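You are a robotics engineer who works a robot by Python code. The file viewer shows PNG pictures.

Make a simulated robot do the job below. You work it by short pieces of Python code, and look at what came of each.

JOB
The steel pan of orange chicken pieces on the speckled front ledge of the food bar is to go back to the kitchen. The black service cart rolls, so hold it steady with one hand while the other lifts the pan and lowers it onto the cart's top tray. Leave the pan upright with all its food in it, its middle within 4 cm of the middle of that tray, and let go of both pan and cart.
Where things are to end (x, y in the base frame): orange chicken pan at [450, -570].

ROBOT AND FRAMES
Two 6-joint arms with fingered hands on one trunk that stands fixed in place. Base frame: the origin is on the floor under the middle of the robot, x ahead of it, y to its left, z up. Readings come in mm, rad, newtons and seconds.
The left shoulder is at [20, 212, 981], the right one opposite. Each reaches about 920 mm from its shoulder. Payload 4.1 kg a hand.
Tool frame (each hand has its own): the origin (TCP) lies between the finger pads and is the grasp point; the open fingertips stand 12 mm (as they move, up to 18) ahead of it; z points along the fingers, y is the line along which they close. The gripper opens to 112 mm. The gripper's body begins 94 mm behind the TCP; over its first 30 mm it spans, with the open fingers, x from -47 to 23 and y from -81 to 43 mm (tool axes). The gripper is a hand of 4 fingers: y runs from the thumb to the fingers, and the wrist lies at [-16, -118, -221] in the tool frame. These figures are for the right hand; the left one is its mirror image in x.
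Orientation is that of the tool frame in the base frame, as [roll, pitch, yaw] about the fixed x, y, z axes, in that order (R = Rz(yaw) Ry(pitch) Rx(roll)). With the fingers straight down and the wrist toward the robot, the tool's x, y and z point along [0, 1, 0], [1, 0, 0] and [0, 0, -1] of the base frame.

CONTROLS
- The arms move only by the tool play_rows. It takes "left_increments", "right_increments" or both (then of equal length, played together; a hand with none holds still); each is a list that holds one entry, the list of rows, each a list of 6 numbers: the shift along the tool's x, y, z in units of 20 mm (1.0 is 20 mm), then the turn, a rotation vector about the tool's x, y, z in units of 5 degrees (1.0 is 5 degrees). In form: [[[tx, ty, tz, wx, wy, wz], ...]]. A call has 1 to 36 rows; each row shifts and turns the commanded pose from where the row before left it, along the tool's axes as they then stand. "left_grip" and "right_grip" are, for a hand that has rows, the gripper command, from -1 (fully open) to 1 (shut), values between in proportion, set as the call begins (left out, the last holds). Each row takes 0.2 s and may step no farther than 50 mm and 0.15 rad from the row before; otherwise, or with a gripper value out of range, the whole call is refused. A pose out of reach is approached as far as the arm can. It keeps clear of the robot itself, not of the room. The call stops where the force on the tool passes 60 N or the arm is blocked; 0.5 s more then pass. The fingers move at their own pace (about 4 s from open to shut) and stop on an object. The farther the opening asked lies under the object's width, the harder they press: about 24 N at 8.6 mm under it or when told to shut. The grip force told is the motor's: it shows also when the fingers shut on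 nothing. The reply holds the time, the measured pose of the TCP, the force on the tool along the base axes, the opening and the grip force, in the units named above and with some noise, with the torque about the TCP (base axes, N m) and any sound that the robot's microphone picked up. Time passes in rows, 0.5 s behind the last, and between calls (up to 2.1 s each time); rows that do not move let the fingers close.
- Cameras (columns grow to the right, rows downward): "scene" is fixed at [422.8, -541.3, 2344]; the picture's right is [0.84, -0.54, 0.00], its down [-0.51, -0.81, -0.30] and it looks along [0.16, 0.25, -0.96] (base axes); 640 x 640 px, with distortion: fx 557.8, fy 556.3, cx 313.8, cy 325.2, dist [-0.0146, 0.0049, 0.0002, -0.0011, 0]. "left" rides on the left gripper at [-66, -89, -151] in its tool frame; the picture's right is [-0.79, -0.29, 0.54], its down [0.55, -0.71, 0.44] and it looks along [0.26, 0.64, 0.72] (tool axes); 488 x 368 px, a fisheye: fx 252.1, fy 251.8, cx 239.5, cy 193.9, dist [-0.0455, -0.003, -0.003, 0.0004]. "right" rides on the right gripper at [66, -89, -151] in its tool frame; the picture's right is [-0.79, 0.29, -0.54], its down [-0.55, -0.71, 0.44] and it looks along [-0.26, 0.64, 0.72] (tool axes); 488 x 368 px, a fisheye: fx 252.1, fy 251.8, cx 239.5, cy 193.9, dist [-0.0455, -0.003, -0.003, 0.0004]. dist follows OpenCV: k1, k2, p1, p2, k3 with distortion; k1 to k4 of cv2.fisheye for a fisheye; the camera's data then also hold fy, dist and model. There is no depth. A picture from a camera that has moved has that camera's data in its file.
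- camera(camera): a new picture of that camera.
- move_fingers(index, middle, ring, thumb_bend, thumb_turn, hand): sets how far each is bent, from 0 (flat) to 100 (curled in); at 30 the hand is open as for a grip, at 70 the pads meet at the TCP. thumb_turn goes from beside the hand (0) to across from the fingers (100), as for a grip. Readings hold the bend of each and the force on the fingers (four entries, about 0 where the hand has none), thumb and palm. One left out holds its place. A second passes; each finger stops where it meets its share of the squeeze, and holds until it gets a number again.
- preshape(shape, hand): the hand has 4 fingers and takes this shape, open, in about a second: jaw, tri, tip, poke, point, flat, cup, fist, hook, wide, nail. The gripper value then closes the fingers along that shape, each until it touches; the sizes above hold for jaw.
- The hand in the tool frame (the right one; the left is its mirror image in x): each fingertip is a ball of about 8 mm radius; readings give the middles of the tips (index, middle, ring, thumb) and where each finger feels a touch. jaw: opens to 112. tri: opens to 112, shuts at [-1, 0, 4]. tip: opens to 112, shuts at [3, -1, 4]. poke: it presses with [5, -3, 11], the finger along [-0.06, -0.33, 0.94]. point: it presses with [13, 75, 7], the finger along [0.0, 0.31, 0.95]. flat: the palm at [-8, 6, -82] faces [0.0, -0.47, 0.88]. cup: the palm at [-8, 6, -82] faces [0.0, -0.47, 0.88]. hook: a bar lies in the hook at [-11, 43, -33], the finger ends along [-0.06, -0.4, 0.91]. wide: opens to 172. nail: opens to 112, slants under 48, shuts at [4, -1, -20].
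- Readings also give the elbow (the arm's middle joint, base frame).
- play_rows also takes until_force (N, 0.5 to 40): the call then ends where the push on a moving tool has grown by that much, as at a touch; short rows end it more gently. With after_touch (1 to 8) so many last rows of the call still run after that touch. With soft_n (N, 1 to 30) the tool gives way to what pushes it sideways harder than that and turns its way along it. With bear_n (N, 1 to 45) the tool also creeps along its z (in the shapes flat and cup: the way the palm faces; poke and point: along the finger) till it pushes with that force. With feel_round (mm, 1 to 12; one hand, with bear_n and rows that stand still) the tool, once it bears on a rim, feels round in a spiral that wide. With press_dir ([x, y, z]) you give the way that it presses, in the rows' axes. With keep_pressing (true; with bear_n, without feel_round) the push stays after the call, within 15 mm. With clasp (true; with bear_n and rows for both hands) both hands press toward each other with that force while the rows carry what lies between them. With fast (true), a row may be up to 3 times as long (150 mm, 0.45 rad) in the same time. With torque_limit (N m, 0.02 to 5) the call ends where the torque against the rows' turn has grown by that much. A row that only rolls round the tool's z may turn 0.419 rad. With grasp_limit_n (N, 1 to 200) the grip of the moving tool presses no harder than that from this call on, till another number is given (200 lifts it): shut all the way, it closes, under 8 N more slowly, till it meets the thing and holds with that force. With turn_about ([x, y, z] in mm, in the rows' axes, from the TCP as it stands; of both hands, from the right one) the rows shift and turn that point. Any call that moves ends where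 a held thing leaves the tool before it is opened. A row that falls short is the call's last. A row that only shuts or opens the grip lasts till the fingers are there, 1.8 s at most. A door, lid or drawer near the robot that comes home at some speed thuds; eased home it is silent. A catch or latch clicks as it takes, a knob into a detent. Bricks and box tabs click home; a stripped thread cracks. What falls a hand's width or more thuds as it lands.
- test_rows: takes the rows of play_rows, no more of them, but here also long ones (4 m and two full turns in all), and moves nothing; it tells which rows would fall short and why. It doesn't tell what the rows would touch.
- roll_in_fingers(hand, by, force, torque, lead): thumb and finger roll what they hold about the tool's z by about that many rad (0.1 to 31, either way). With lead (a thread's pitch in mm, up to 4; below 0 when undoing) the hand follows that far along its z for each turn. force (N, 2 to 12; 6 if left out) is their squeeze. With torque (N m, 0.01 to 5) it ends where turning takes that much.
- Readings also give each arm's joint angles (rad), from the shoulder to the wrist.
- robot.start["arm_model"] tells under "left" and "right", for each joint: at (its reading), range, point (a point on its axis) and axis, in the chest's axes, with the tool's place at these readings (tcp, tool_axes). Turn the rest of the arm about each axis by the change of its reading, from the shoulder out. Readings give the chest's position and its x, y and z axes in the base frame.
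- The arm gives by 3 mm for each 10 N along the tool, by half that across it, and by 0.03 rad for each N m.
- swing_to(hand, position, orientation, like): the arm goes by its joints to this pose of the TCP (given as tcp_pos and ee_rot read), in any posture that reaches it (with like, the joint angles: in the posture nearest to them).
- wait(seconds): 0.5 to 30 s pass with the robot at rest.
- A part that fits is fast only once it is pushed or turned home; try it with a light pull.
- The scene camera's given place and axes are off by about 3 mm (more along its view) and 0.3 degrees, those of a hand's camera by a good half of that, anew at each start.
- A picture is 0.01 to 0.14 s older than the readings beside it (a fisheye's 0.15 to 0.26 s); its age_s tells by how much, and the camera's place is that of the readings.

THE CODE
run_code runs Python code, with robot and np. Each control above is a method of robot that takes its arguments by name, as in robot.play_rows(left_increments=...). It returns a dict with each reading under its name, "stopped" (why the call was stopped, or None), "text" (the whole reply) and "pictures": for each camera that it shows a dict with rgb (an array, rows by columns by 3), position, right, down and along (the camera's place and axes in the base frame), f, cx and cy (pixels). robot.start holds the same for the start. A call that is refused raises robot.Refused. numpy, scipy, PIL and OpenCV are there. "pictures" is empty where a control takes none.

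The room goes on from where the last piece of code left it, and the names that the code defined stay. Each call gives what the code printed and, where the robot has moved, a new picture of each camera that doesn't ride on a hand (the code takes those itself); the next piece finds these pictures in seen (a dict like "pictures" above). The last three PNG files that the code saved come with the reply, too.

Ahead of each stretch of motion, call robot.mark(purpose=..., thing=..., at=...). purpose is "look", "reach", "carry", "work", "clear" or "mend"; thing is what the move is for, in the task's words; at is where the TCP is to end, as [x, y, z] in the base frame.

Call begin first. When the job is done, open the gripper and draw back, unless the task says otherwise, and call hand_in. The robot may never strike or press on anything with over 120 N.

Request:
begin()

```text
The code runs in /workdir/runs/start0.
time: 0.0
left_tcp_pos: [463.4, -12.7, 1107.7]
left_ee_rot: [-3.142, 0.0, 1.135]
left_wrist_force: [0.0, -0.2, 0.4]
left_wrist_torque: [0.01, 0.02, -0.04]
left_grip_width: 111.5
left_gripper_force: 0.0
left_shape: jaw
left_bend: [30.0, 30.0, 30.0, 30.0, 97.0]
left_finger forces: [0.0, 0.0, 0.0, 0.1, 0.0, 0.0]
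left_fingertips: [[-12.6, 63.4, 3.6], [11.1, 63.7, 3.4], [33.2, 63.4, -0.2], [-0.3, -63.5, 2.4]]
left_joint angles: [-0.78, 0.319, 0.0, 1.749, -0.628, 0.77, 0.634]
left_elbow: [125.5, 228.8, 1337.6]
right_tcp_pos: [408.9, -464.3, 1147.8]
right_ee_rot: [3.141, 0.002, 1.136]
right_wrist_force: [0.1, 0.2, 0.2]
right_wrist_torque: [-0.04, 0.01, -0.01]
right_grip_width: 111.7
right_gripper_force: 0.0
right_shape: jaw
right_bend: [30.0, 30.0, 30.0, 30.0, 97.0]
right_finger forces: [0.0, 0.1, 0.0, 0.0, 0.0, 0.0]
right_fingertips: [[12.1, 63.4, 4.2], [-11.5, 64.0, 3.9], [-34.2, 64.2, -0.3], [0.5, -64.5, 2.0]]
right_joint angles: [0.077, -0.108, 0.0, 1.709, -0.628, 0.923, 0.473]
right_elbow: [14.4, -337.5, 1332.9]
chest position: [0.5, 0.2, 980.0]
chest axes: [[1.0, 0.0, 0.0], [0.0, 1.0, 0.0], [0.0, 0.0, 1.0]]
at 0 s; pictures: scene
```

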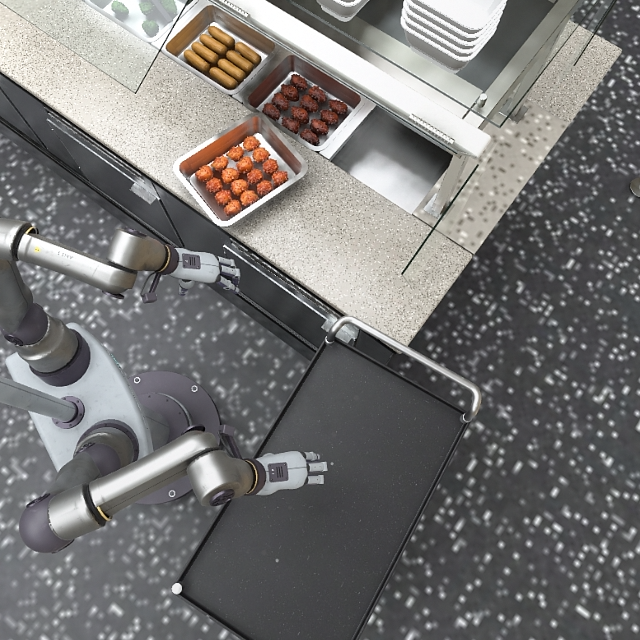

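```python
import cv2, json
from PIL import Image
print(robot.start.keys())
print(json.dumps(robot.start['arm_model'],default=lambda o:o.tolist()))
S=robot.start['pictures']['scene']
print({k:v for k,v in S.items() if k!='rgb'})
L0=robot.camera(camera='left')['pictures']['left']
R0=robot.camera(camera='right')['pictures']['right']
print({k:v for k,v in L0.items() if k!='rgb'})
print({k:v for k,v in R0.items() if k!='rgb'})
def save(p,name,box=None,s=2):
    im=Image.fromarray(p['rgb'] if isinstance(p,dict) else p)
    if box: im=im.crop(box)
    im=im.resize((int(im.width*s),int(im.height*s)),Image.LANCZOS); im.save(name)
save(S,'s.png',(150,90,330,250),6)
save(L0,'l.png');save(R0,'r.png')
```

```text
dict_keys(['stopped', 'text', 'time', 'left_tcp_pos', 'left_ee_rot', 'left_wrist_force', 'left_wrist_torque', 'left_grip_width', 'left_gripper_force', 'left_shape', 'left_bend', 'left_finger forces', 'left_fingertips', 'left_joint angles', 'left_elbow', 'right_tcp_pos', 'right_ee_rot', 'right_wrist_force', 'right_wrist_torque', 'right_grip_width', 'right_gripper_force', 'right_shape', 'right_bend', 'right_finger forces', 'right_fingertips', 'right_joint angles', 'right_elbow', 'chest position', 'chest axes', 'pictures', 'arm_model'])
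{"left": {"at": [-0.78051, 0.31992, 0.0, 1.74847, -0.62867, 0.76917, 0.63355], "range": [[-2.25147, 2.25147], [-1.46608, 2.05949], [0.0, 0.0], [0.03491, 2.56563], [-2.86234, 2.86234], [-2.00713, 2.00713], [-3.00197, 3.00197]], "point": [[20.0, 156.6, -151.4], [20.0, 211.9, 0.0], [45.0, 225.1, 108.0], [127.7, 229.0, 357.7], [196.1, 161.6, 370.7], [363.4, 52.7, 347.8], [401.6, 34.9, 291.9]], "axis": [[0.0, 0.3429, 0.9394], [0.7036, 0.6675, -0.2437], [0.0, 0.0, 0.0], [0.7036, 0.6675, -0.2437], [-0.6244, 0.7445, 0.2365], [0.7686, 0.5315, 0.3561], [-0.5456, 0.2539, 0.7987]], "slides": [false, false, false, false, false, false, false], "tcp": [463.6, -12.2, 126.4], "tool_axes": [[0.4217, 0.9067, -0.0001], [0.9067, -0.4217, -0.0001], [-0.0002, -0.0001, -1.0]]}, "right": {"at": [0.07662, -0.10804, 0.0, 1.70903, -0.62797, 0.92345, 0.47386], "range": [[-2.25147, 2.25147], [-1.46608, 2.05949], [0.0, 0.0], [0.03491, 2.56563], [-2.86234, 2.86234], [-2.00713, 2.00713], [-3.00197, 3.00197]], "point": [[20.0, -156.6, -151.4], [20.0, -211.9, 0.0], [8.0, -249.1, 104.6], [16.0, -339.9, 351.4], [106.6, -357.9, 380.6], [294.1, -429.8, 387.4], [332.4, -447.5, 331.5]], "axis": [[0.0, 0.3429, -0.9394], [0.0765, 0.9366, 0.3419], [0.0, 0.0, 0.0], [0.0765, 0.9366, 0.3419], [0.9966, -0.0615, -0.0545], [0.0443, 0.9606, -0.2745], [0.5459, -0.2534, -0.7986]], "slides": [false, false, false, false, false, false, false], "tcp": [408.3, -464.6, 166.0], "tool_axes": [[0.4212, 0.907, 0.0001], [0.907, -0.4212, 0.0], [0.0001, 0.0001, -1.0]]}}
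{'position': array([ 422.8, -541.3, 2344. ]), 'right': array([ 0.8449, -0.535 ,  0.    ]), 'down': array([-0.5111, -0.8072, -0.2954]), 'along': array([ 0.158 ,  0.2495, -0.9554]), 'f': 557.8, 'cx': 313.8, 'cy': 325.2, 'fy': 556.3, 'dist': array([-0.0146,  0.0049,  0.0002, -0.0011,  0.    ]), 'model': 'radial', 'age_s': 0.04}
{'position': array([ 354.5,  -33.5, 1258.5]), 'right': array([-0.5934, -0.5971, -0.5397]), 'down': array([-0.4099,  0.8013, -0.4358]), 'along': array([ 0.6926, -0.0373, -0.7203]), 'f': 252.1, 'cx': 239.5, 'cy': 193.9, 'fy': 251.8, 'dist': array([-0.0455, -0.003 , -0.003 ,  0.0004]), 'model': 'fisheye', 'age_s': 0.186}
{'position': array([ 355.7, -366.6, 1297.7]), 'right': array([-0.0731, -0.8395,  0.5383]), 'down': array([-0.8767, -0.2033, -0.4361]), 'along': array([ 0.4756, -0.5038, -0.7211]), 'f': 252.1, 'cx': 239.5, 'cy': 193.9, 'fy': 251.8, 'dist': array([-0.0455, -0.003 , -0.003 ,  0.0004]), 'model': 'fisheye', 'age_s': 0.229}
at 0 s; pictures: s.png, l.png, r.png
```

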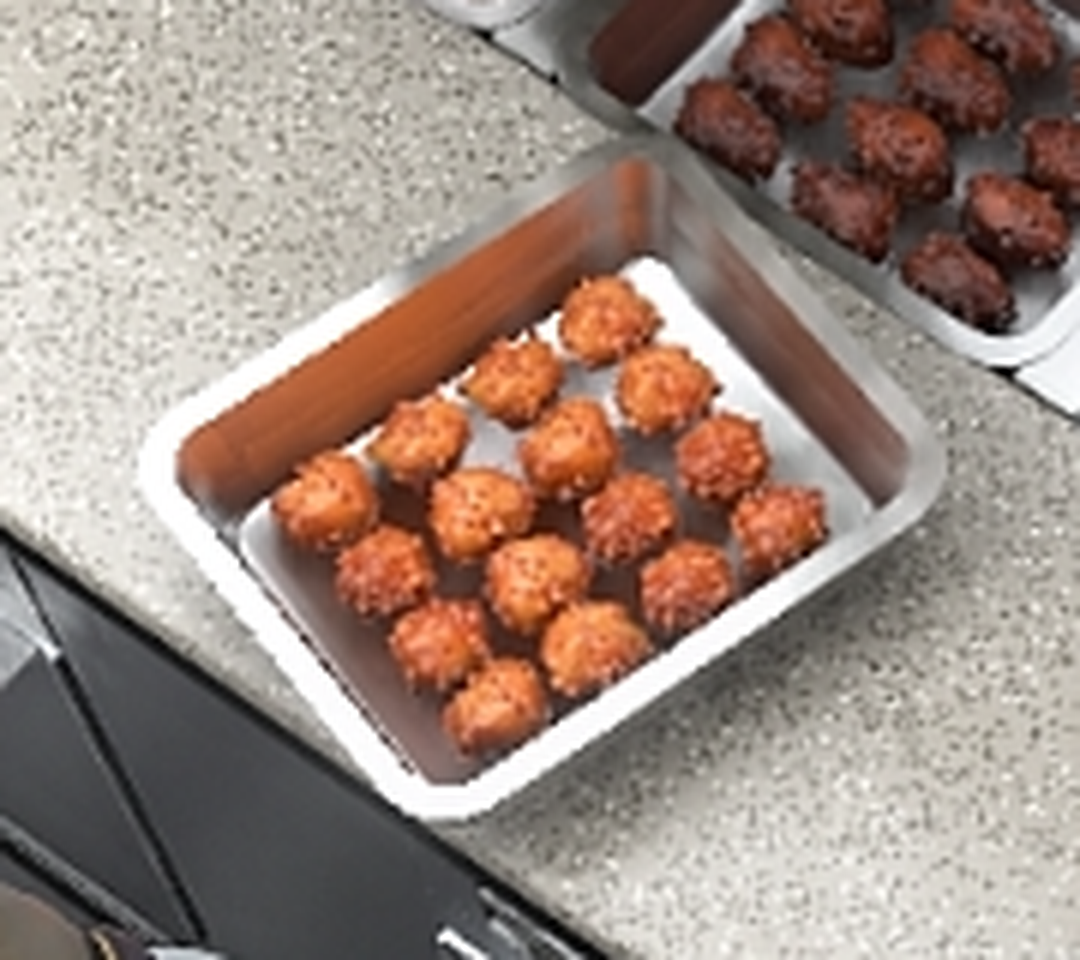

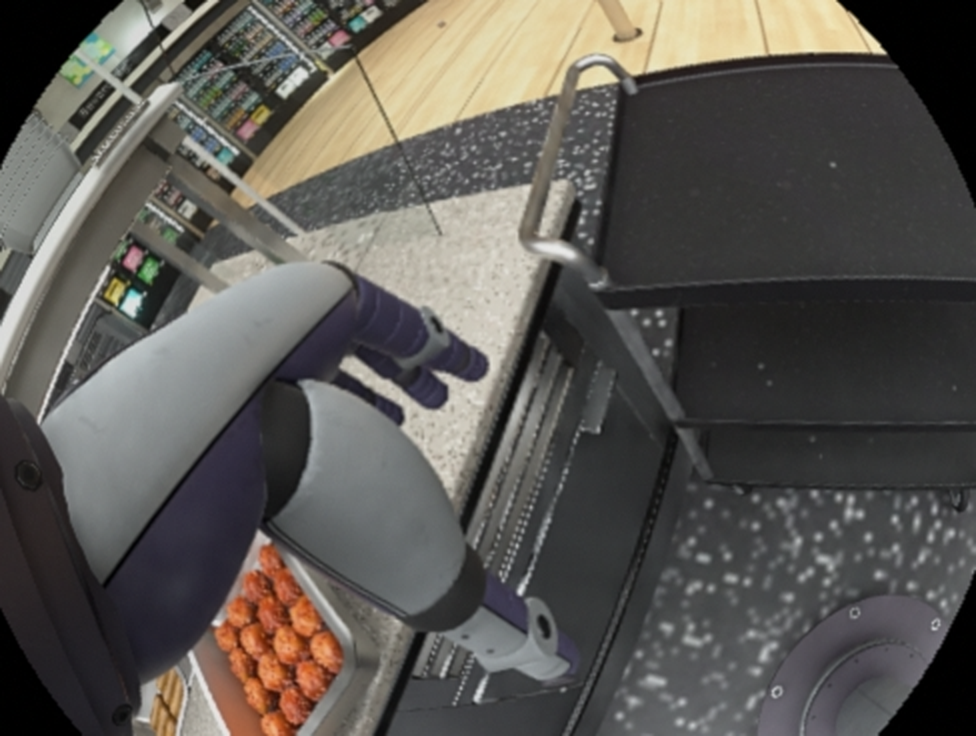

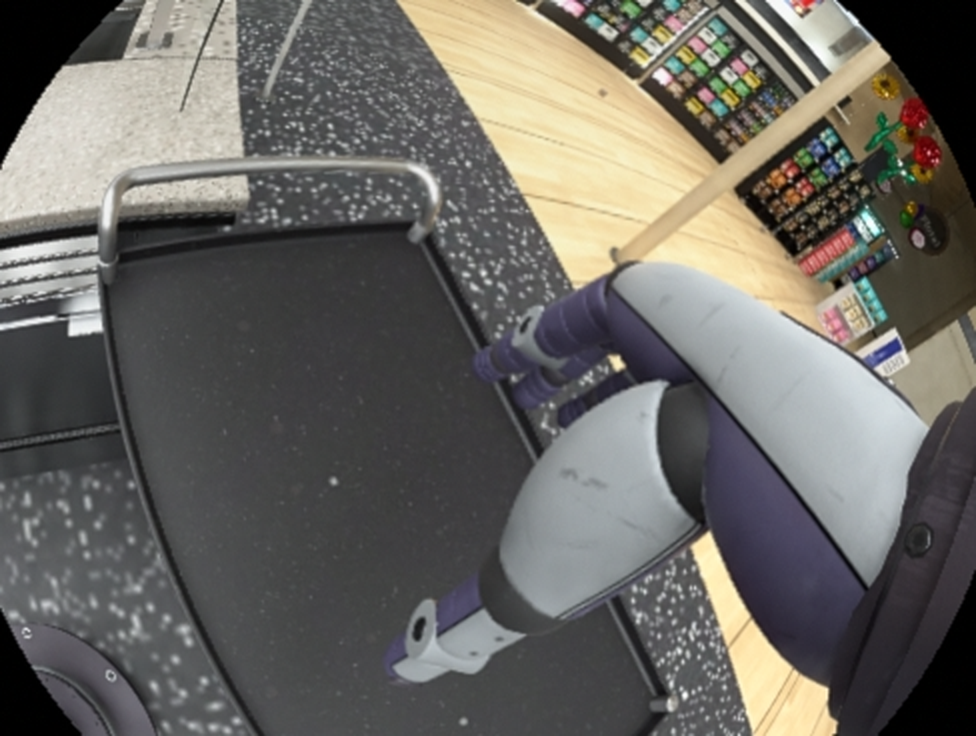

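```python
from scipy.spatial.transform import Rotation as Rot
from scipy.optimize import least_squares
def Kmat(c): return np.array([[c['f'],0,c['cx']],[0,c['fy'],c['cy']],[0,0,1.]])
def Rc(c):
    M=np.array([c['right'],c['down'],c['along']],float); u,s,v=np.linalg.svd(M); return u@v
def ray(c,uv):
    p=np.array(uv,float).reshape(1,1,2)
    if c['model']=='fisheye': n=cv2.fisheye.undistortPoints(p,Kmat(c),np.array(c['dist'],float))
    else: n=cv2.undistortPoints(p,Kmat(c),np.array(c['dist'],float))
    d=Rc(c).T@np.array([*n.ravel(),1.]); return np.array(c['position'],float),d/np.linalg.norm(d)
def proj(c,P):
    P=np.atleast_2d(np.array(P,float)); X=(P-c['position'])@Rc(c).T
    if c['model']=='fisheye':
        r=np.hypot(X[:,0],X[:,1]); th=np.arctan2(r,X[:,2]); k=c['dist']
        td=th*(1+k[0]*th**2+k[1]*th**4+k[2]*th**6+k[3]*th**8)
        return np.c_[c['f']*td*X[:,0]/r+c['cx'],c['fy']*td*X[:,1]/r+c['cy']]
    return cv2.projectPoints(X,np.zeros(3),np.zeros(3),Kmat(c),np.array(c['dist'],float))[0].reshape(-1,2)
def atz(c,uv,z):
    o,d=ray(c,uv); return o+d*(z-o[2])/d[2]
def tri(*obs):
    A=np.zeros((3,3));b=np.zeros(3)
    for c,uv in obs:
        o,d=ray(c,uv);M=np.eye(3)-np.outer(d,d);A+=M;b+=M@o
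    P=np.linalg.solve(A,b)
    return P.round(1),[ (proj(c,P)[0]-uv).round(1) for c,uv in obs]
def zoom(p,name,box,s,step=10,pts=None,lines=None):
    im=Image.fromarray(p['rgb']).crop(box); im=im.resize((im.width*s,im.height*s),Image.BICUBIC)
    a=np.array(im).copy()
    f=lambda u,v:(int(round((u-box[0]+.5)*s-.5)),int(round((v-box[1]+.5)*s-.5)))
    for u in range((box[0]//step+1)*step,box[2],step):
        x=f(u,0)[0]; cv2.line(a,(x,0),(x,8),(255,255,0),1); cv2.putText(a,str(u),(x-12,20),0,.38,(255,255,0),1)
    for v in range((box[1]//step+1)*step,box[3],step):
        y=f(0,v)[1]; cv2.line(a,(0,y),(8,y),(255,255,0),1); cv2.putText(a,str(v),(10,y+4),0,.38,(255,255,0),1)
    if pts is not None:
        for u,v in proj(p,pts): cv2.circle(a,f(u,v),3,(0,255,0),-1)
    if lines is not None:
        for ln in lines:
            q=np.array([f(u,v) for u,v in proj(p,ln)],np.int32); cv2.polylines(a,[q],False,(0,255,0),1)
    Image.fromarray(a).save(name)
zoom(S,'s.png',(300,230,500,440),5)
zoom(L0,'l.png',(200,10,400,180),5)
zoom(R0,'r.png',(30,20,240,160),5)
```

```text
at 0 s; pictures: s.png, l.png, r.png
```

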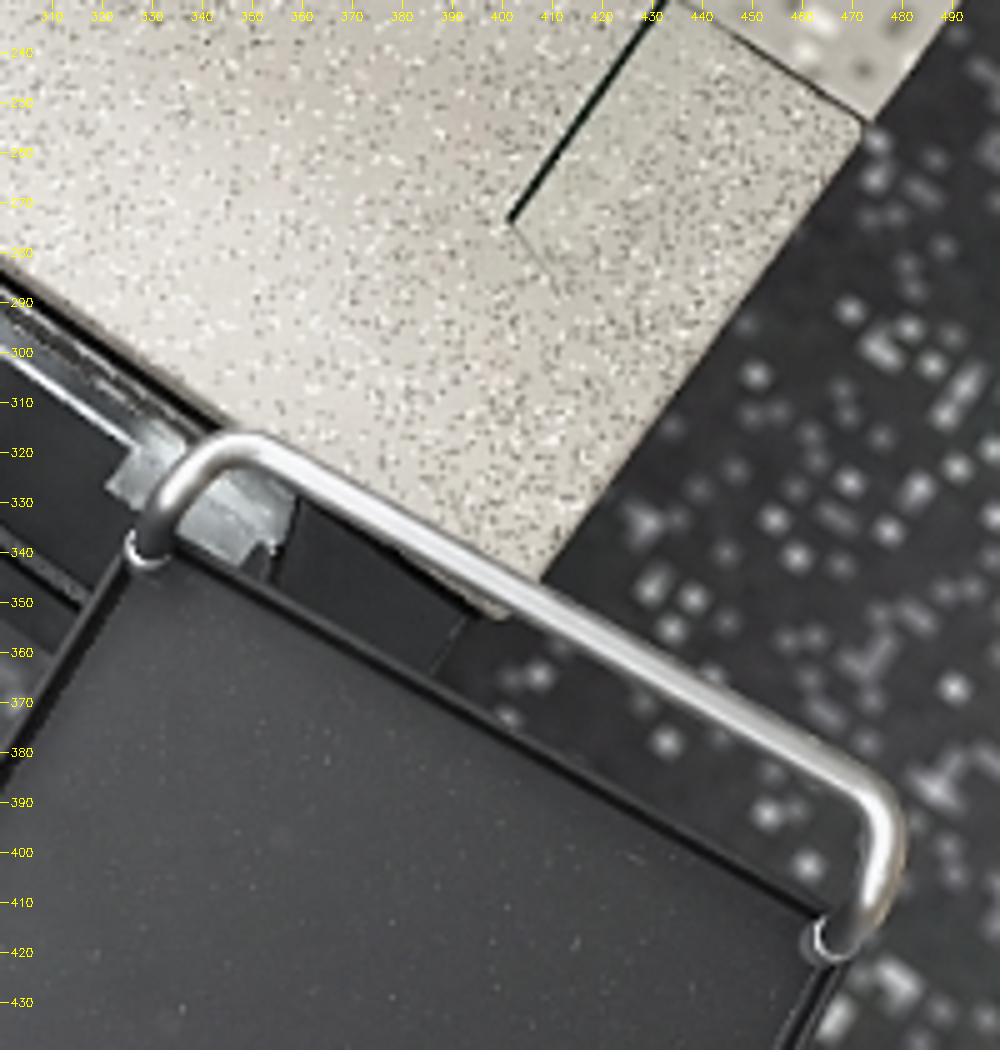

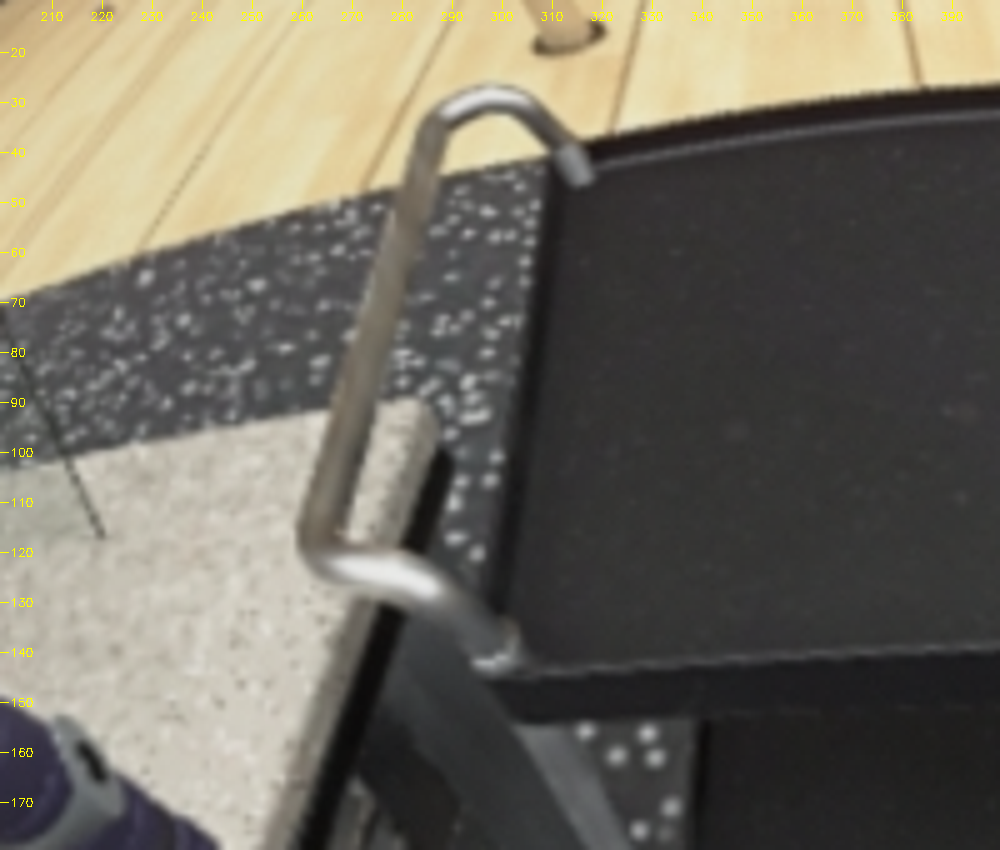

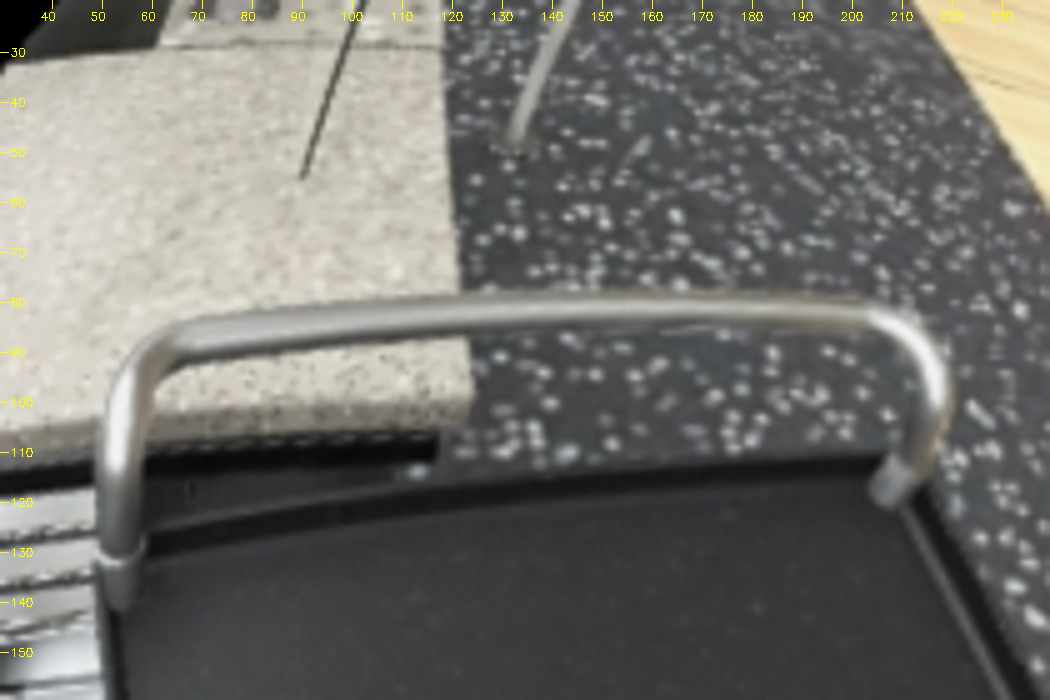

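```python
print('post L top',tri((S,(329,338.5)),(L0,(298.5,138.5)),(R0,(53.7,129.5))))
print('post R top',tri((S,(467,417)),(L0,(313,40)),(R0,(210,114))))
print('post R bottom',tri((S,(464,418.5)),(L0,(316,45.5)),(R0,(206.5,119.5))))
print('glass',tri((S,(401.5,273.5)),(L0,(220,117)),(R0,(90,55))))
print('glass b',tri((L0,(220,117)),(R0,(90,55))))
print('ledge corner',tri((S,(403,351)),(L0,(284,89.5)),(R0,(124,97))))
print('speck',tri((S,(332,464)),(L0,(416,82)),(R0,(166.5,240.5))))
print('speck2',tri((S,(277,561)),(R0,(231.5,360.5))))
zoom(S,'s.png',(160,420,400,640),4)
zoom(L0,'l.png',(60,240,230,368),6)
zoom(S,'r.png',(0,0,640,330),2,step=20)
```

```text
post L top (array([ 678.1, -216.4,  880. ]), [array([0.2, 1.2]), array([-0.6,  0.5]), array([-0.5, -0.7])])
post R top (array([ 868.9, -587.6,  874.8]), [array([-0.4,  0.6]), array([-0.2,  0.4]), array([ 0.4, -0.5])])
post R bottom (array([ 867.1, -587.3,  852.4]), [array([-0.2,  0.5]), array([-0.1,  0.3]), array([ 0.1, -0.4])])
glass (array([ 945.1, -189.4,  896.2]), [array([3.1, 7.6]), array([-2.7,  1.9]), array([-3.5, -2.5])])
glass b (array([ 950.7, -200.8,  888.1]), [array([0.4, 0.2]), array([ 0.1, -0.5])])
ledge corner (array([ 830.7, -349.5,  870.6]), [array([-0.5,  0.5]), array([-1.3, -0. ]), array([0.4, 0.6])])
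speck (array([ 506.1, -497.9,  854. ]), [array([-0.1,  0.4]), array([-0.2, -0.1]), array([-0.4, -0.2])])
speck2 (array([ 265.2, -621. ,  859.9]), [array([ 0., -0.]), array([-0.,  0.])])
at 0 s; pictures: s.png, l.png, r.png
```

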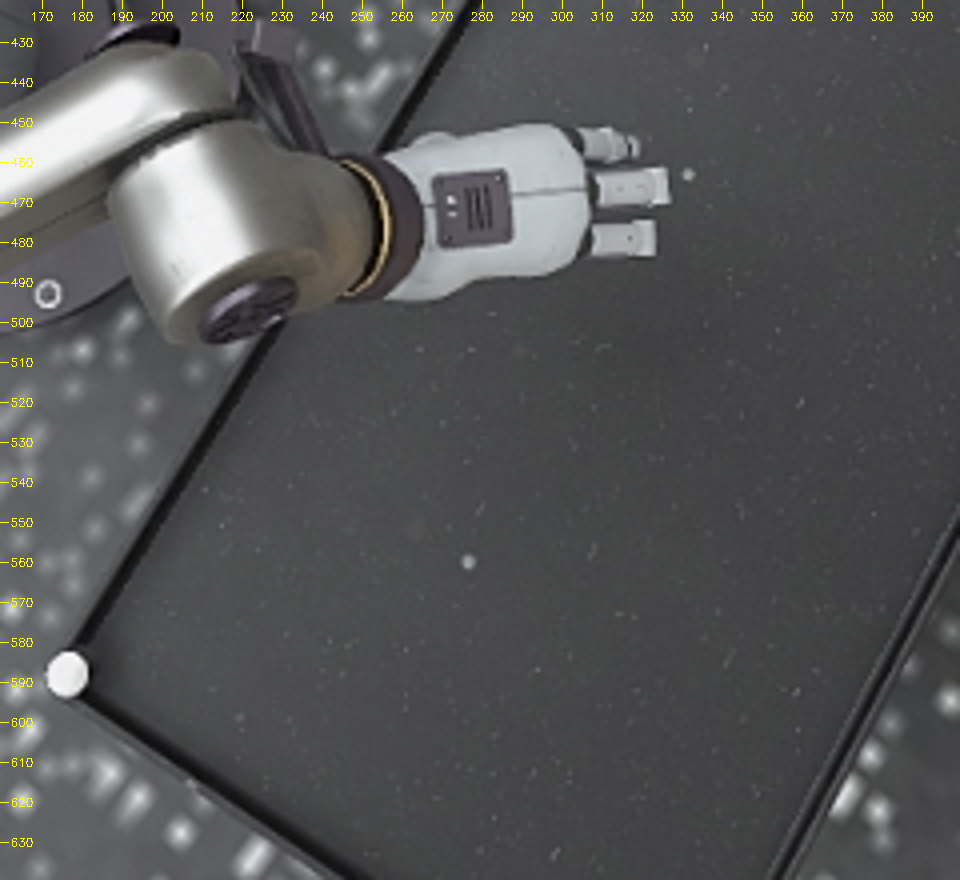

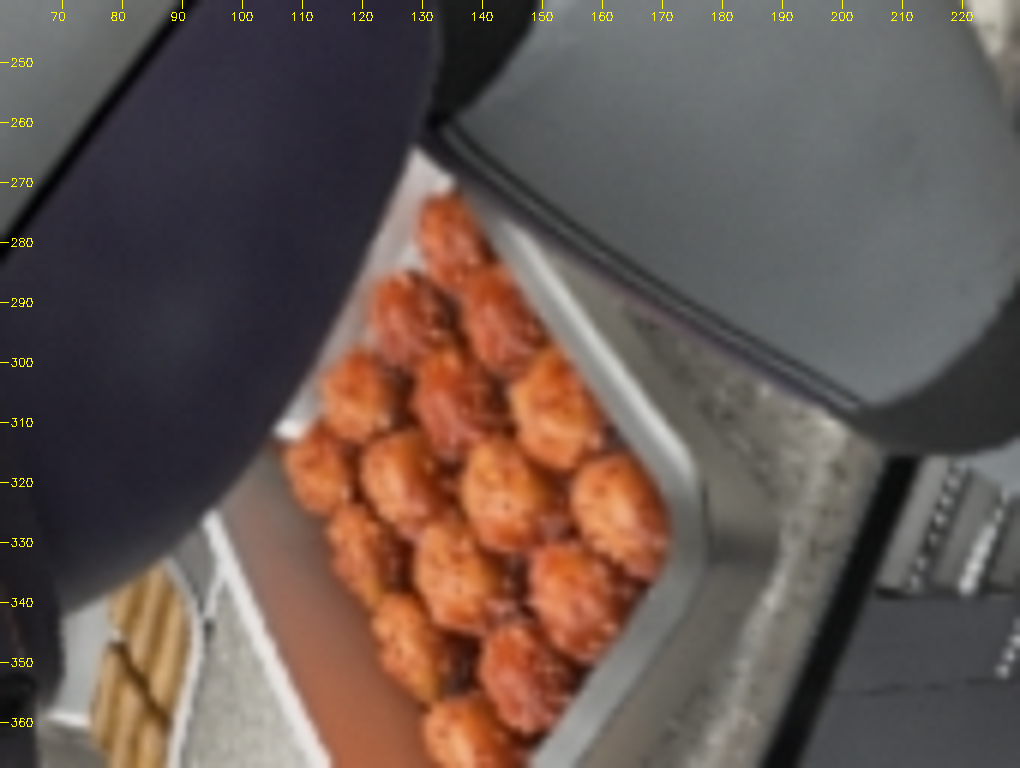

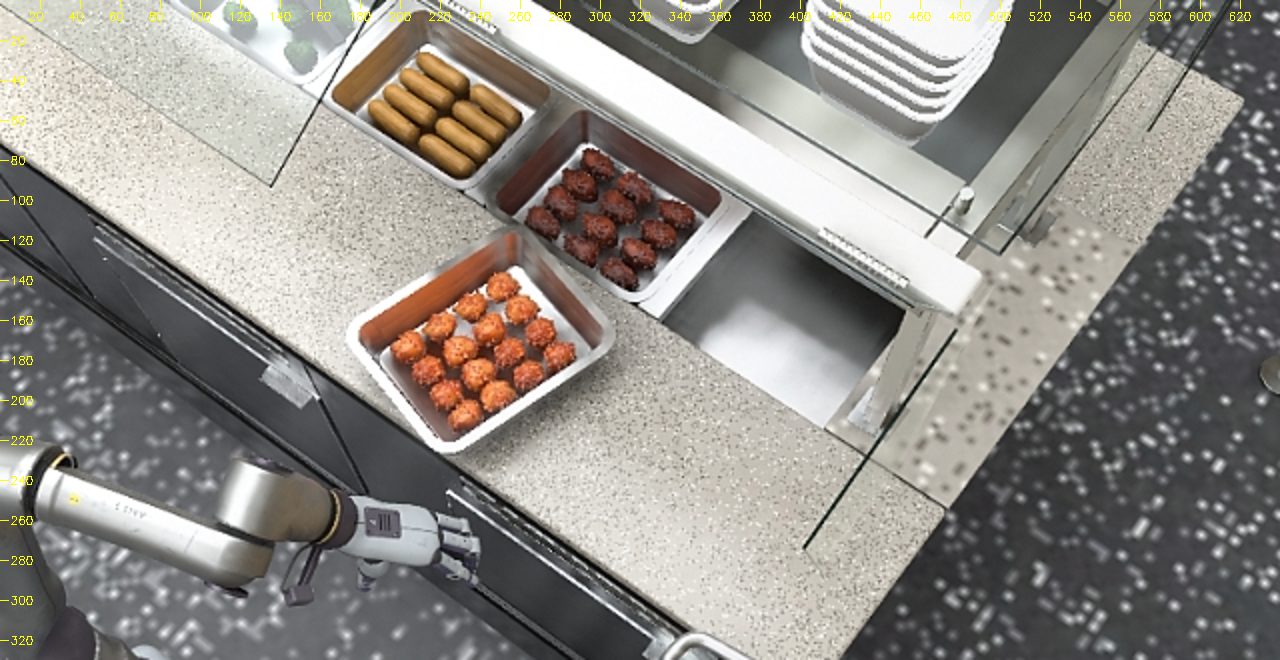

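```python
sz=lambda x,y:(150+(x+.5)/6-.5,90+(y+.5)/6-.5)
lz=lambda x,y:(60+(x+.5)/6-.5,240+(y+.5)/6-.5)
cs=[(325,500),(420,437),(513,380),(606,318),(385,570),(481,512),(568,447),(665,387),(438,643),(537,582),(629,516),(722,456),(497,705),(594,648),(686,587),(779,527)]
cl=[(470,745),(412,645),(362,553),(320,470),(527,677),(458,575),(403,482),(358,395),(578,600),(507,493),(457,400),(410,318),(620,515),(555,408),(502,322),(452,237)]
CH=[]
for a,b in zip(cs,cl):
    r=tri((S,sz(*a)),(L0,lz(*b)));print(r);CH.append(r[0])
CH=np.array(CH)
def rrect(cx,cy,z,yaw,a,b,r,n=12,m=25):
    pts=[]
    cen=[(a-r,b-r),(-a+r,b-r),(-a+r,-b+r),(a-r,-b+r)]
    for i,(x,y) in enumerate(cen):
        for t in np.linspace(i*np.pi/2,(i+1)*np.pi/2,n): pts.append((x+r*np.cos(t),y+r*np.sin(t)))
        x2,y2=cen[(i+1)%4];t=(i+1)*np.pi/2
        for s in np.linspace(0,1,m)[1:-1]: pts.append((x+(x2-x)*s+r*np.cos(t),y+(y2-y)*s+r*np.sin(t)))
    pts.append(pts[0]);p=np.array(pts);c,s=np.cos(yaw),np.sin(yaw)
    return np.c_[cx+c*p[:,0]-s*p[:,1],cy+s*p[:,0]+c*p[:,1],np.full(len(p),z)]
def dpoly(q,uv):
    a=q[:-1];b=q[1:];d=b-a;out=[]
    for p in uv:
        t=np.clip(((p-a)*d).sum(1)/((d*d).sum(1)+1e-9),0,1);e=p-(a+t[:,None]*d);n=np.linalg.norm(e,axis=1);i=n.argmin()
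        out.append(n[i]*np.sign(d[i,0]*e[i,1]-d[i,1]*e[i,0]))
    return np.array(out)
so=np.array([sz(*p) for p in [(140,468),(160,418),(250,356),(350,295),(450,236),(600,142),(640,132),(685,150),(760,235),(850,325),(920,400),(946,460),(925,510),(800,600),(650,700),(500,798),(440,822),(390,802),(300,695),(200,570),(155,512)]])
lo=np.array([lz(*p) for p in [(530,235),(600,325),(680,430),(705,490),(708,550),(685,610),(630,685),(575,760),(215,575),(260,665),(305,755)]])
def f(x):
    P=rrect(*x);return np.r_[dpoly(proj(S,P),so),dpoly(proj(L0,P),lo)]
r=least_squares(f,[700,260,935,0,130,110,25]);print(r.x,r.fun.round(1));PAN=r.x
zoom(S,'s.png',(150,90,330,250),6,lines=[rrect(*PAN)])
zoom(L0,'l.png',(60,240,230,368),6,lines=[rrect(*PAN)])
for uv in [(0,73),(100,143),(165,188),(300,282),(343,313),(403,351),(473,254),(412,213),(330,160),(230,96)]: print(uv,atz(S,uv,870).round())
print('post near',atz(S,(176.3,588),880),'far', atz(R0,(336,353),880))
```

```text
(array([640.6, 416. , 892.2]), [array([-0.1, -0. ]), array([ 0. , -0.1])])
(array([698.5, 422.2, 892. ]), [array([-0., -0.]), array([ 0., -0.])])
(array([753.6, 424.9, 894.5]), [array([-0.2, -0.1]), array([ 0.1, -0.1])])
(array([811.8, 432.8, 892.9]), [array([-0.3, -0.2]), array([ 0.2, -0.2])])
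(array([647.7, 370.9, 883.5]), [array([-0.1, -0.1]), array([ 0.1, -0.1])])
(array([702.4, 370.4, 891.3]), [array([-0.4, -0.3]), array([ 0.3, -0.5])])
(array([757.5, 375.9, 894.6]), [array([-0., -0.]), array([ 0., -0.])])
(array([815.9, 380.7, 894.5]), [array([-0.2, -0.2]), array([ 0.1, -0.2])])
(array([649.2, 318.2, 887.8]), [array([-0., -0.]), array([ 0., -0.])])
(array([706.2, 319.3, 892.9]), [array([-0.2, -0.1]), array([ 0.1, -0.2])])
(array([764.7, 327.1, 889.6]), [array([0.3, 0.3]), array([-0.3,  0.4])])
(array([821.3, 332.3, 889.6]), [array([0.2, 0.2]), array([-0.2,  0.2])])
(array([655.7, 271.6, 892. ]), [array([-0.3, -0.2]), array([ 0.3, -0.3])])
(array([711. , 271.7, 894.5]), [array([-0.2, -0.2]), array([ 0.2, -0.2])])
(array([767.1, 278.4, 891.4]), [array([-0.1, -0.1]), array([ 0.1, -0.1])])
(array([822.9, 281.3, 893.5]), [array([-0., -0.]), array([ 0., -0.])])
[7.33588789e+02 3.50576503e+02 9.31595229e+02 1.04014087e-01
 1.63978046e+02 1.37609789e+02 4.22710571e+01] [-0.6  0.1  0.3 -0.1 -0.9 -0.8  0.2  0.  -0.5  0.4  0.7 -0.4 -0.6 -0.3
 -0.7 -1.3  0.2  0.1  0.1 -0.3 -0.6 -0.   0.7  0.8  0.6  0.6  0.3 -0.
 -0.3  1.5  0.6  0.4]
(0, 73) [ 268. 1110.  870.]
(100, 143) [425. 695. 870.]
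(165, 188) [521. 447. 870.]
(300, 282) [702. -27. 870.]
(343, 313) [ 754. -170.  870.]
(403, 351) [ 833. -349.  870.]
(473, 254) [1170. -220.  870.]
(412, 213) [1098.  -18.  870.]
(330, 160) [991. 264. 870.]
(230, 96) [851. 632. 870.]
post near [  31.48413026 -542.36136017  880.        ] far [ 215.06536941 -924.43257808  880.        ]
at 0 s; pictures: s.png, l.png
```

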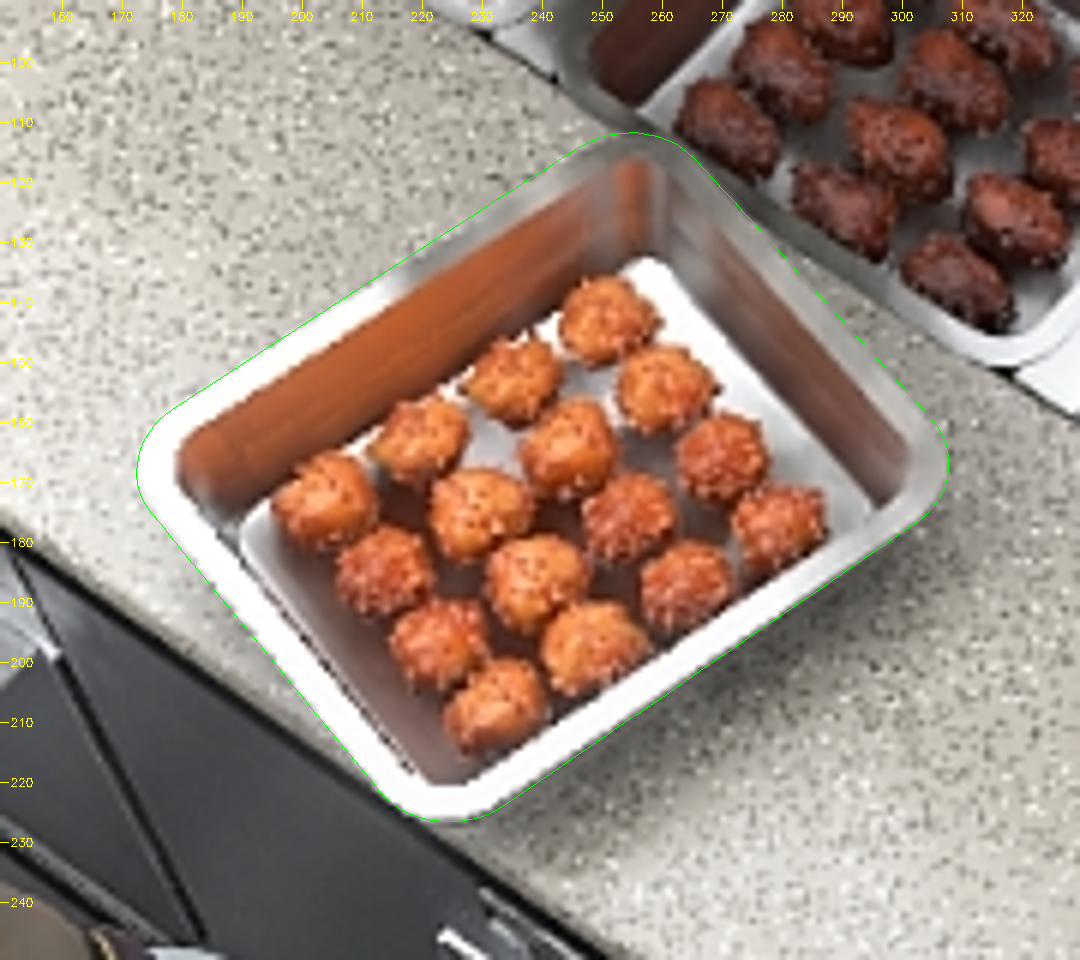

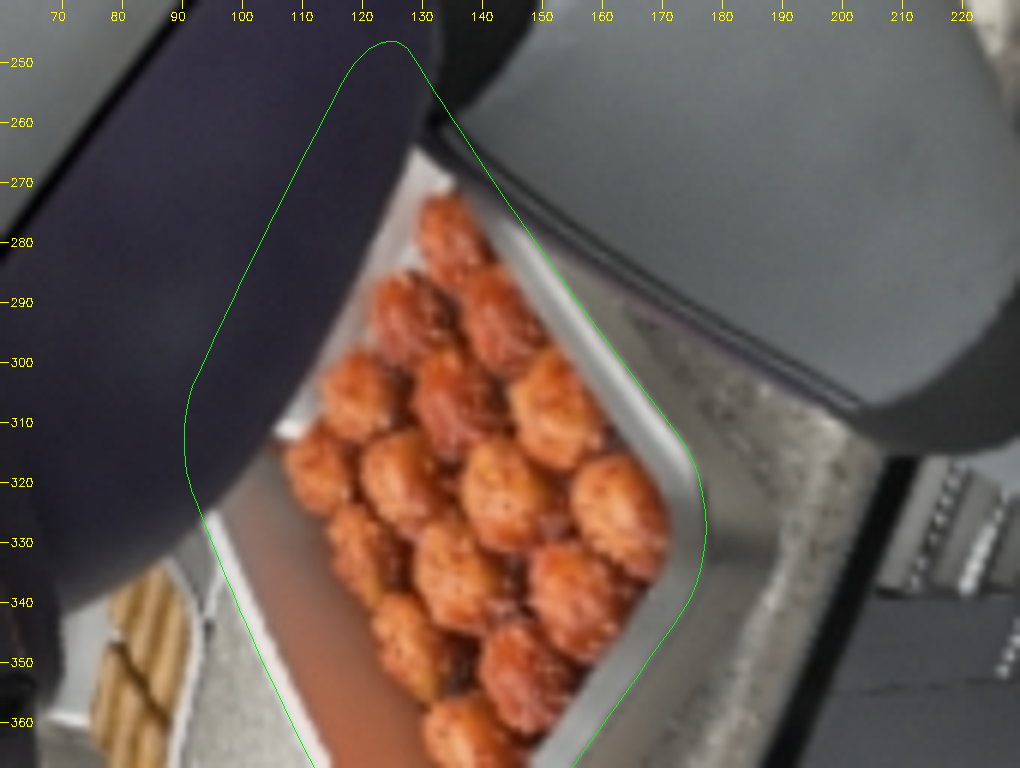

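```python
zoom(L0,'l.png',(290,10,488,180),5)
zoom(R0,'r.png',(180,110,380,368),4)
zoom(R0,'s.png',(30,120,150,368),4)
AM=robot.start['arm_model']; CHEST=np.array([0,0,980.5])
def fk(h,q,pts=False):
    m=AM[h];Rm=np.eye(3);t=np.zeros(3);P=[]
    for i in range(7):
        p=np.array(m['point'][i]);a=np.array(m['axis'][i]);P.append(Rm@p+t+CHEST)
        if np.linalg.norm(a)<.5: continue
        Ri=Rot.from_rotvec(a/np.linalg.norm(a)*(q[i]-m['at'][i])).as_matrix()
        t=t+Rm@(p-Ri@p);Rm=Rm@Ri
    pos=Rm@np.array(m['tcp'])+t+CHEST;Rt=Rm@np.array(m['tool_axes']).T
    return (pos,Rt,np.array(P)) if pts else (pos,Rt)
IDX=[0,1,3,4,5,6]
def ik(h,pos,Rt,q0):
    rg=np.array(AM[h]['range'])[IDX]
    def full(x): q=np.zeros(7);q[IDX]=x;return q
    def f(x):
        p,Rr=fk(h,full(x));return np.r_[p-pos,300*Rot.from_matrix(Rr@Rt.T).as_rotvec()]
    r=least_squares(f,np.clip(np.array(q0)[IDX],rg[:,0]+1e-4,rg[:,1]-1e-4),bounds=(rg[:,0],rg[:,1]))
    return full(r.x),np.linalg.norm(r.fun)
def Rtool(head,tilt=0,roll=0):
    h=np.radians(head);y=np.array([np.cos(h),np.sin(h),0]);z=np.array([0,0,-1.]);M=np.c_[np.cross(y,z),y,z]
    return M@Rot.from_euler('y',roll,degrees=True).as_matrix()@Rot.from_euler('x',-tilt,degrees=True).as_matrix()
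print(Rtool(0,30).round(2))
np.set_printoptions(suppress=True,linewidth=160)
qR=robot.start['right_joint angles'];qL=robot.start['left_joint angles']
for name,p,hd,tl in [('near end',(100,-700,872),26.7,0),('near end',(70,-640,872),26.7,0),('near end rev',(100,-700,872),-153.3,0),('left lip',(130,-485,872),-63.3,0),('left lip',(130,-485,872),-63.3,-15),('far lip',(285,-900,872),-63.3,0),('far lip',(285,-900,872),-63.3,10)]:
    q,e=ik('right',np.array(p),Rtool(hd,tl),qR);print(name,q.round(2),round(e,1),fk('right',q,1)[2][[3,4,5]].round().tolist())
for tl in (0,20,35,50,65):
  for name,p,hd in [('pick',(587,336,915),6),('lift',(560,300,1000),0),('mid',(520,-100,1020),-30),('place',(384,-439,900),-63.3),('place',(346,-466,900),-45)]:
    q,e=ik('left',np.array(p),Rtool(hd,tl),qL);print(tl,name,q.round(2),round(e,1),fk('left',q,1)[2][[3,4,5]].round().tolist())
```

```text
[[ 0.    0.87  0.5 ]
 [ 1.    0.    0.  ]
 [ 0.    0.5  -0.87]]
near end [ 1.5   0.47  0.    1.18  0.57  1.45 -2.13] 0.0 [[34.0, -508.0, 1208.0], [41.0, -605.0, 1204.0], [2.0, -768.0, 1093.0]]
near end [ 1.56  0.33  0.    1.49  0.58  1.34 -2.27] 0.0 [[21.0, -473.0, 1248.0], [22.0, -568.0, 1229.0], [-28.0, -708.0, 1093.0]]
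near end rev [ 1.03  0.23  0.    2.01 -1.07  0.99  2.42] 0.0 [[82.0, -431.0, 1278.0], [130.0, -496.0, 1224.0], [198.0, -632.0, 1093.0]]
left lip [ 1.02 -0.28  0.    2.57  1.09 -0.2  -1.15] 3.2 [[-16.0, -283.0, 1346.0], [32.0, -346.0, 1290.0], [64.0, -389.0, 1096.0]]
left lip [ 1.01 -0.24  0.    2.57 -0.66  0.24  0.65] 31.4 [[-9.0, -296.0, 1344.0], [39.0, -356.0, 1285.0], [85.0, -477.0, 1131.0]]
far lip [ 1.09  0.7   0.    0.88 -0.21  0.61  0.06] 0.0 [[143.0, -525.0, 1145.0], [184.0, -612.0, 1151.0], [217.0, -802.0, 1093.0]]
far lip [ 1.3   0.57  0.    1.36 -2.28 -0.12  2.07] 0.0 [[82.0, -522.0, 1180.0], [109.0, -610.0, 1151.0], [201.0, -769.0, 1070.0]]
0 pick [ 0.12  0.43  0.    1.95 -1.37  0.27  1.13] 0.0 [[205.0, 344.0, 1277.0], [294.0, 341.0, 1237.0], [468.0, 340.0, 1136.0]]
0 lift [-0.07  0.29  0.    1.86 -0.78  0.46  0.57] 0.0 [[160.0, 322.0, 1309.0], [255.0, 310.0, 1295.0], [442.0, 317.0, 1221.0]]
0 mid [-0.75  0.62  0.    1.64 -0.7   0.57  0.67] 0.0 [[199.0, 152.0, 1303.0], [267.0, 83.0, 1298.0], [426.0, -27.0, 1241.0]]
0 place [-1.13  1.35  0.    0.74 -0.22  0.72  0.12] 0.0 [[177.0, -89.0, 1138.0], [218.0, -175.0, 1155.0], [346.0, -326.0, 1121.0]]
0 place [-1.25  1.4   0.    0.75 -0.54  0.79  0.73] 0.0 [[137.0, -111.0, 1129.0], [167.0, -202.0, 1142.0], [274.0, -371.0, 1121.0]]
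20 pick [ 0.28  0.39  0.    2.07 -2.86  0.38  2.49] 26.7 [[188.0, 371.0, 1274.0], [270.0, 377.0, 1222.0], [414.0, 311.0, 1099.0]]
20 lift [ 0.22  0.19  0.    2.08 -2.86  0.16  2.45] 15.3 [[125.0, 357.0, 1309.0], [214.0, 365.0, 1273.0], [380.0, 303.0, 1178.0]]
20 mid [-0.54  0.49  0.    2.04 -2.42  0.3   2.22] 0.0 [[199.0, 218.0, 1309.0], [268.0, 160.0, 1274.0], [366.0, 8.0, 1188.0]]
20 place [-1.08  1.15  0.    1.31  0.28 -0.04 -0.41] 26.7 [[187.0, -42.0, 1198.0], [227.0, -128.0, 1180.0], [331.0, -245.0, 1054.0]]
20 place [-1.15  1.19  0.    1.48 -2.02  0.45  2.16] 0.0 [[165.0, -60.0, 1193.0], [195.0, -144.0, 1156.0], [226.0, -322.0, 1068.0]]
35 pick [ 0.09  0.45  0.    2.2   0.15 -0.82 -0.44] 0.0 [[213.0, 338.0, 1275.0], [287.0, 323.0, 1215.0], [363.0, 329.0, 1029.0]]
35 lift [-0.03  0.21  0.    2.21  0.25 -0.56 -0.54] 0.0 [[132.0, 332.0, 1316.0], [219.0, 315.0, 1277.0], [336.0, 317.0, 1114.0]]
35 mid [-0.52  0.51  0.    2.15 -2.86  0.62  2.63] 16.7 [[204.0, 219.0, 1306.0], [269.0, 163.0, 1259.0], [329.0, 10.0, 1144.0]]
35 place [-1.12  1.16  0.    1.51  0.17 -0.48 -0.29] 0.0 [[176.0, -48.0, 1200.0], [209.0, -131.0, 1163.0], [298.0, -232.0, 1014.0]]
35 place [-1.12  1.2   0.    1.61 -2.55  0.74  2.64] 0.0 [[177.0, -58.0, 1186.0], [205.0, -137.0, 1136.0], [199.0, -296.0, 1014.0]]
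50 pick [ 0.15  0.56  0.    2.34 -2.86  1.31  2.7 ] 103.5 [[246.0, 346.0, 1246.0], [302.0, 327.0, 1169.0], [372.0, 217.0, 1016.0]]
50 lift [ 0.04  0.31  0.    2.41 -0.02 -1.1  -0.34] 0.0 [[168.0, 335.0, 1301.0], [237.0, 315.0, 1237.0], [314.0, 317.0, 1052.0]]
50 mid [-0.75  0.6   0.    2.2   0.31 -1.03 -0.41] 0.0 [[196.0, 155.0, 1305.0], [243.0, 89.0, 1252.0], [316.0, 37.0, 1072.0]]
50 place [-1.1   1.23  0.    1.65  0.03 -0.95 -0.17] 0.0 [[185.0, -61.0, 1176.0], [211.0, -136.0, 1121.0], [288.0, -212.0, 952.0]]
50 place [-1.1   1.29  0.    1.67 -2.75  1.1   2.81] 0.0 [[186.0, -73.0, 1158.0], [209.0, -144.0, 1097.0], [184.0, -281.0, 952.0]]
65 pick [ 0.22  0.76  0.    2.36 -0.2  -1.78 -0.35] 0.0 [[296.0, 355.0, 1189.0], [333.0, 332.0, 1102.0], [336.0, 326.0, 901.0]]
65 lift [ 0.12  0.49  0.    2.49 -0.19 -1.61 -0.33] 0.0 [[226.0, 342.0, 1264.0], [276.0, 319.0, 1184.0], [309.0, 317.0, 986.0]]
65 mid [-0.71  0.77  0.    2.3   0.15 -1.52 -0.31] 0.0 [[235.0, 121.0, 1273.0], [267.0, 64.0, 1201.0], [311.0, 40.0, 1006.0]]
65 place [-1.08  1.36  0.    1.66 -0.04 -1.34 -0.15] 0.0 [[196.0, -81.0, 1132.0], [219.0, -149.0, 1066.0], [286.0, -208.0, 886.0]]
65 place [-1.33  1.44  0.    1.43  0.55 -1.29 -0.39] 0.0 [[110.0, -124.0, 1117.0], [124.0, -205.0, 1065.0], [180.0, -277.0, 886.0]]
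at 0 s; pictures: l.png, r.png, s.png
```

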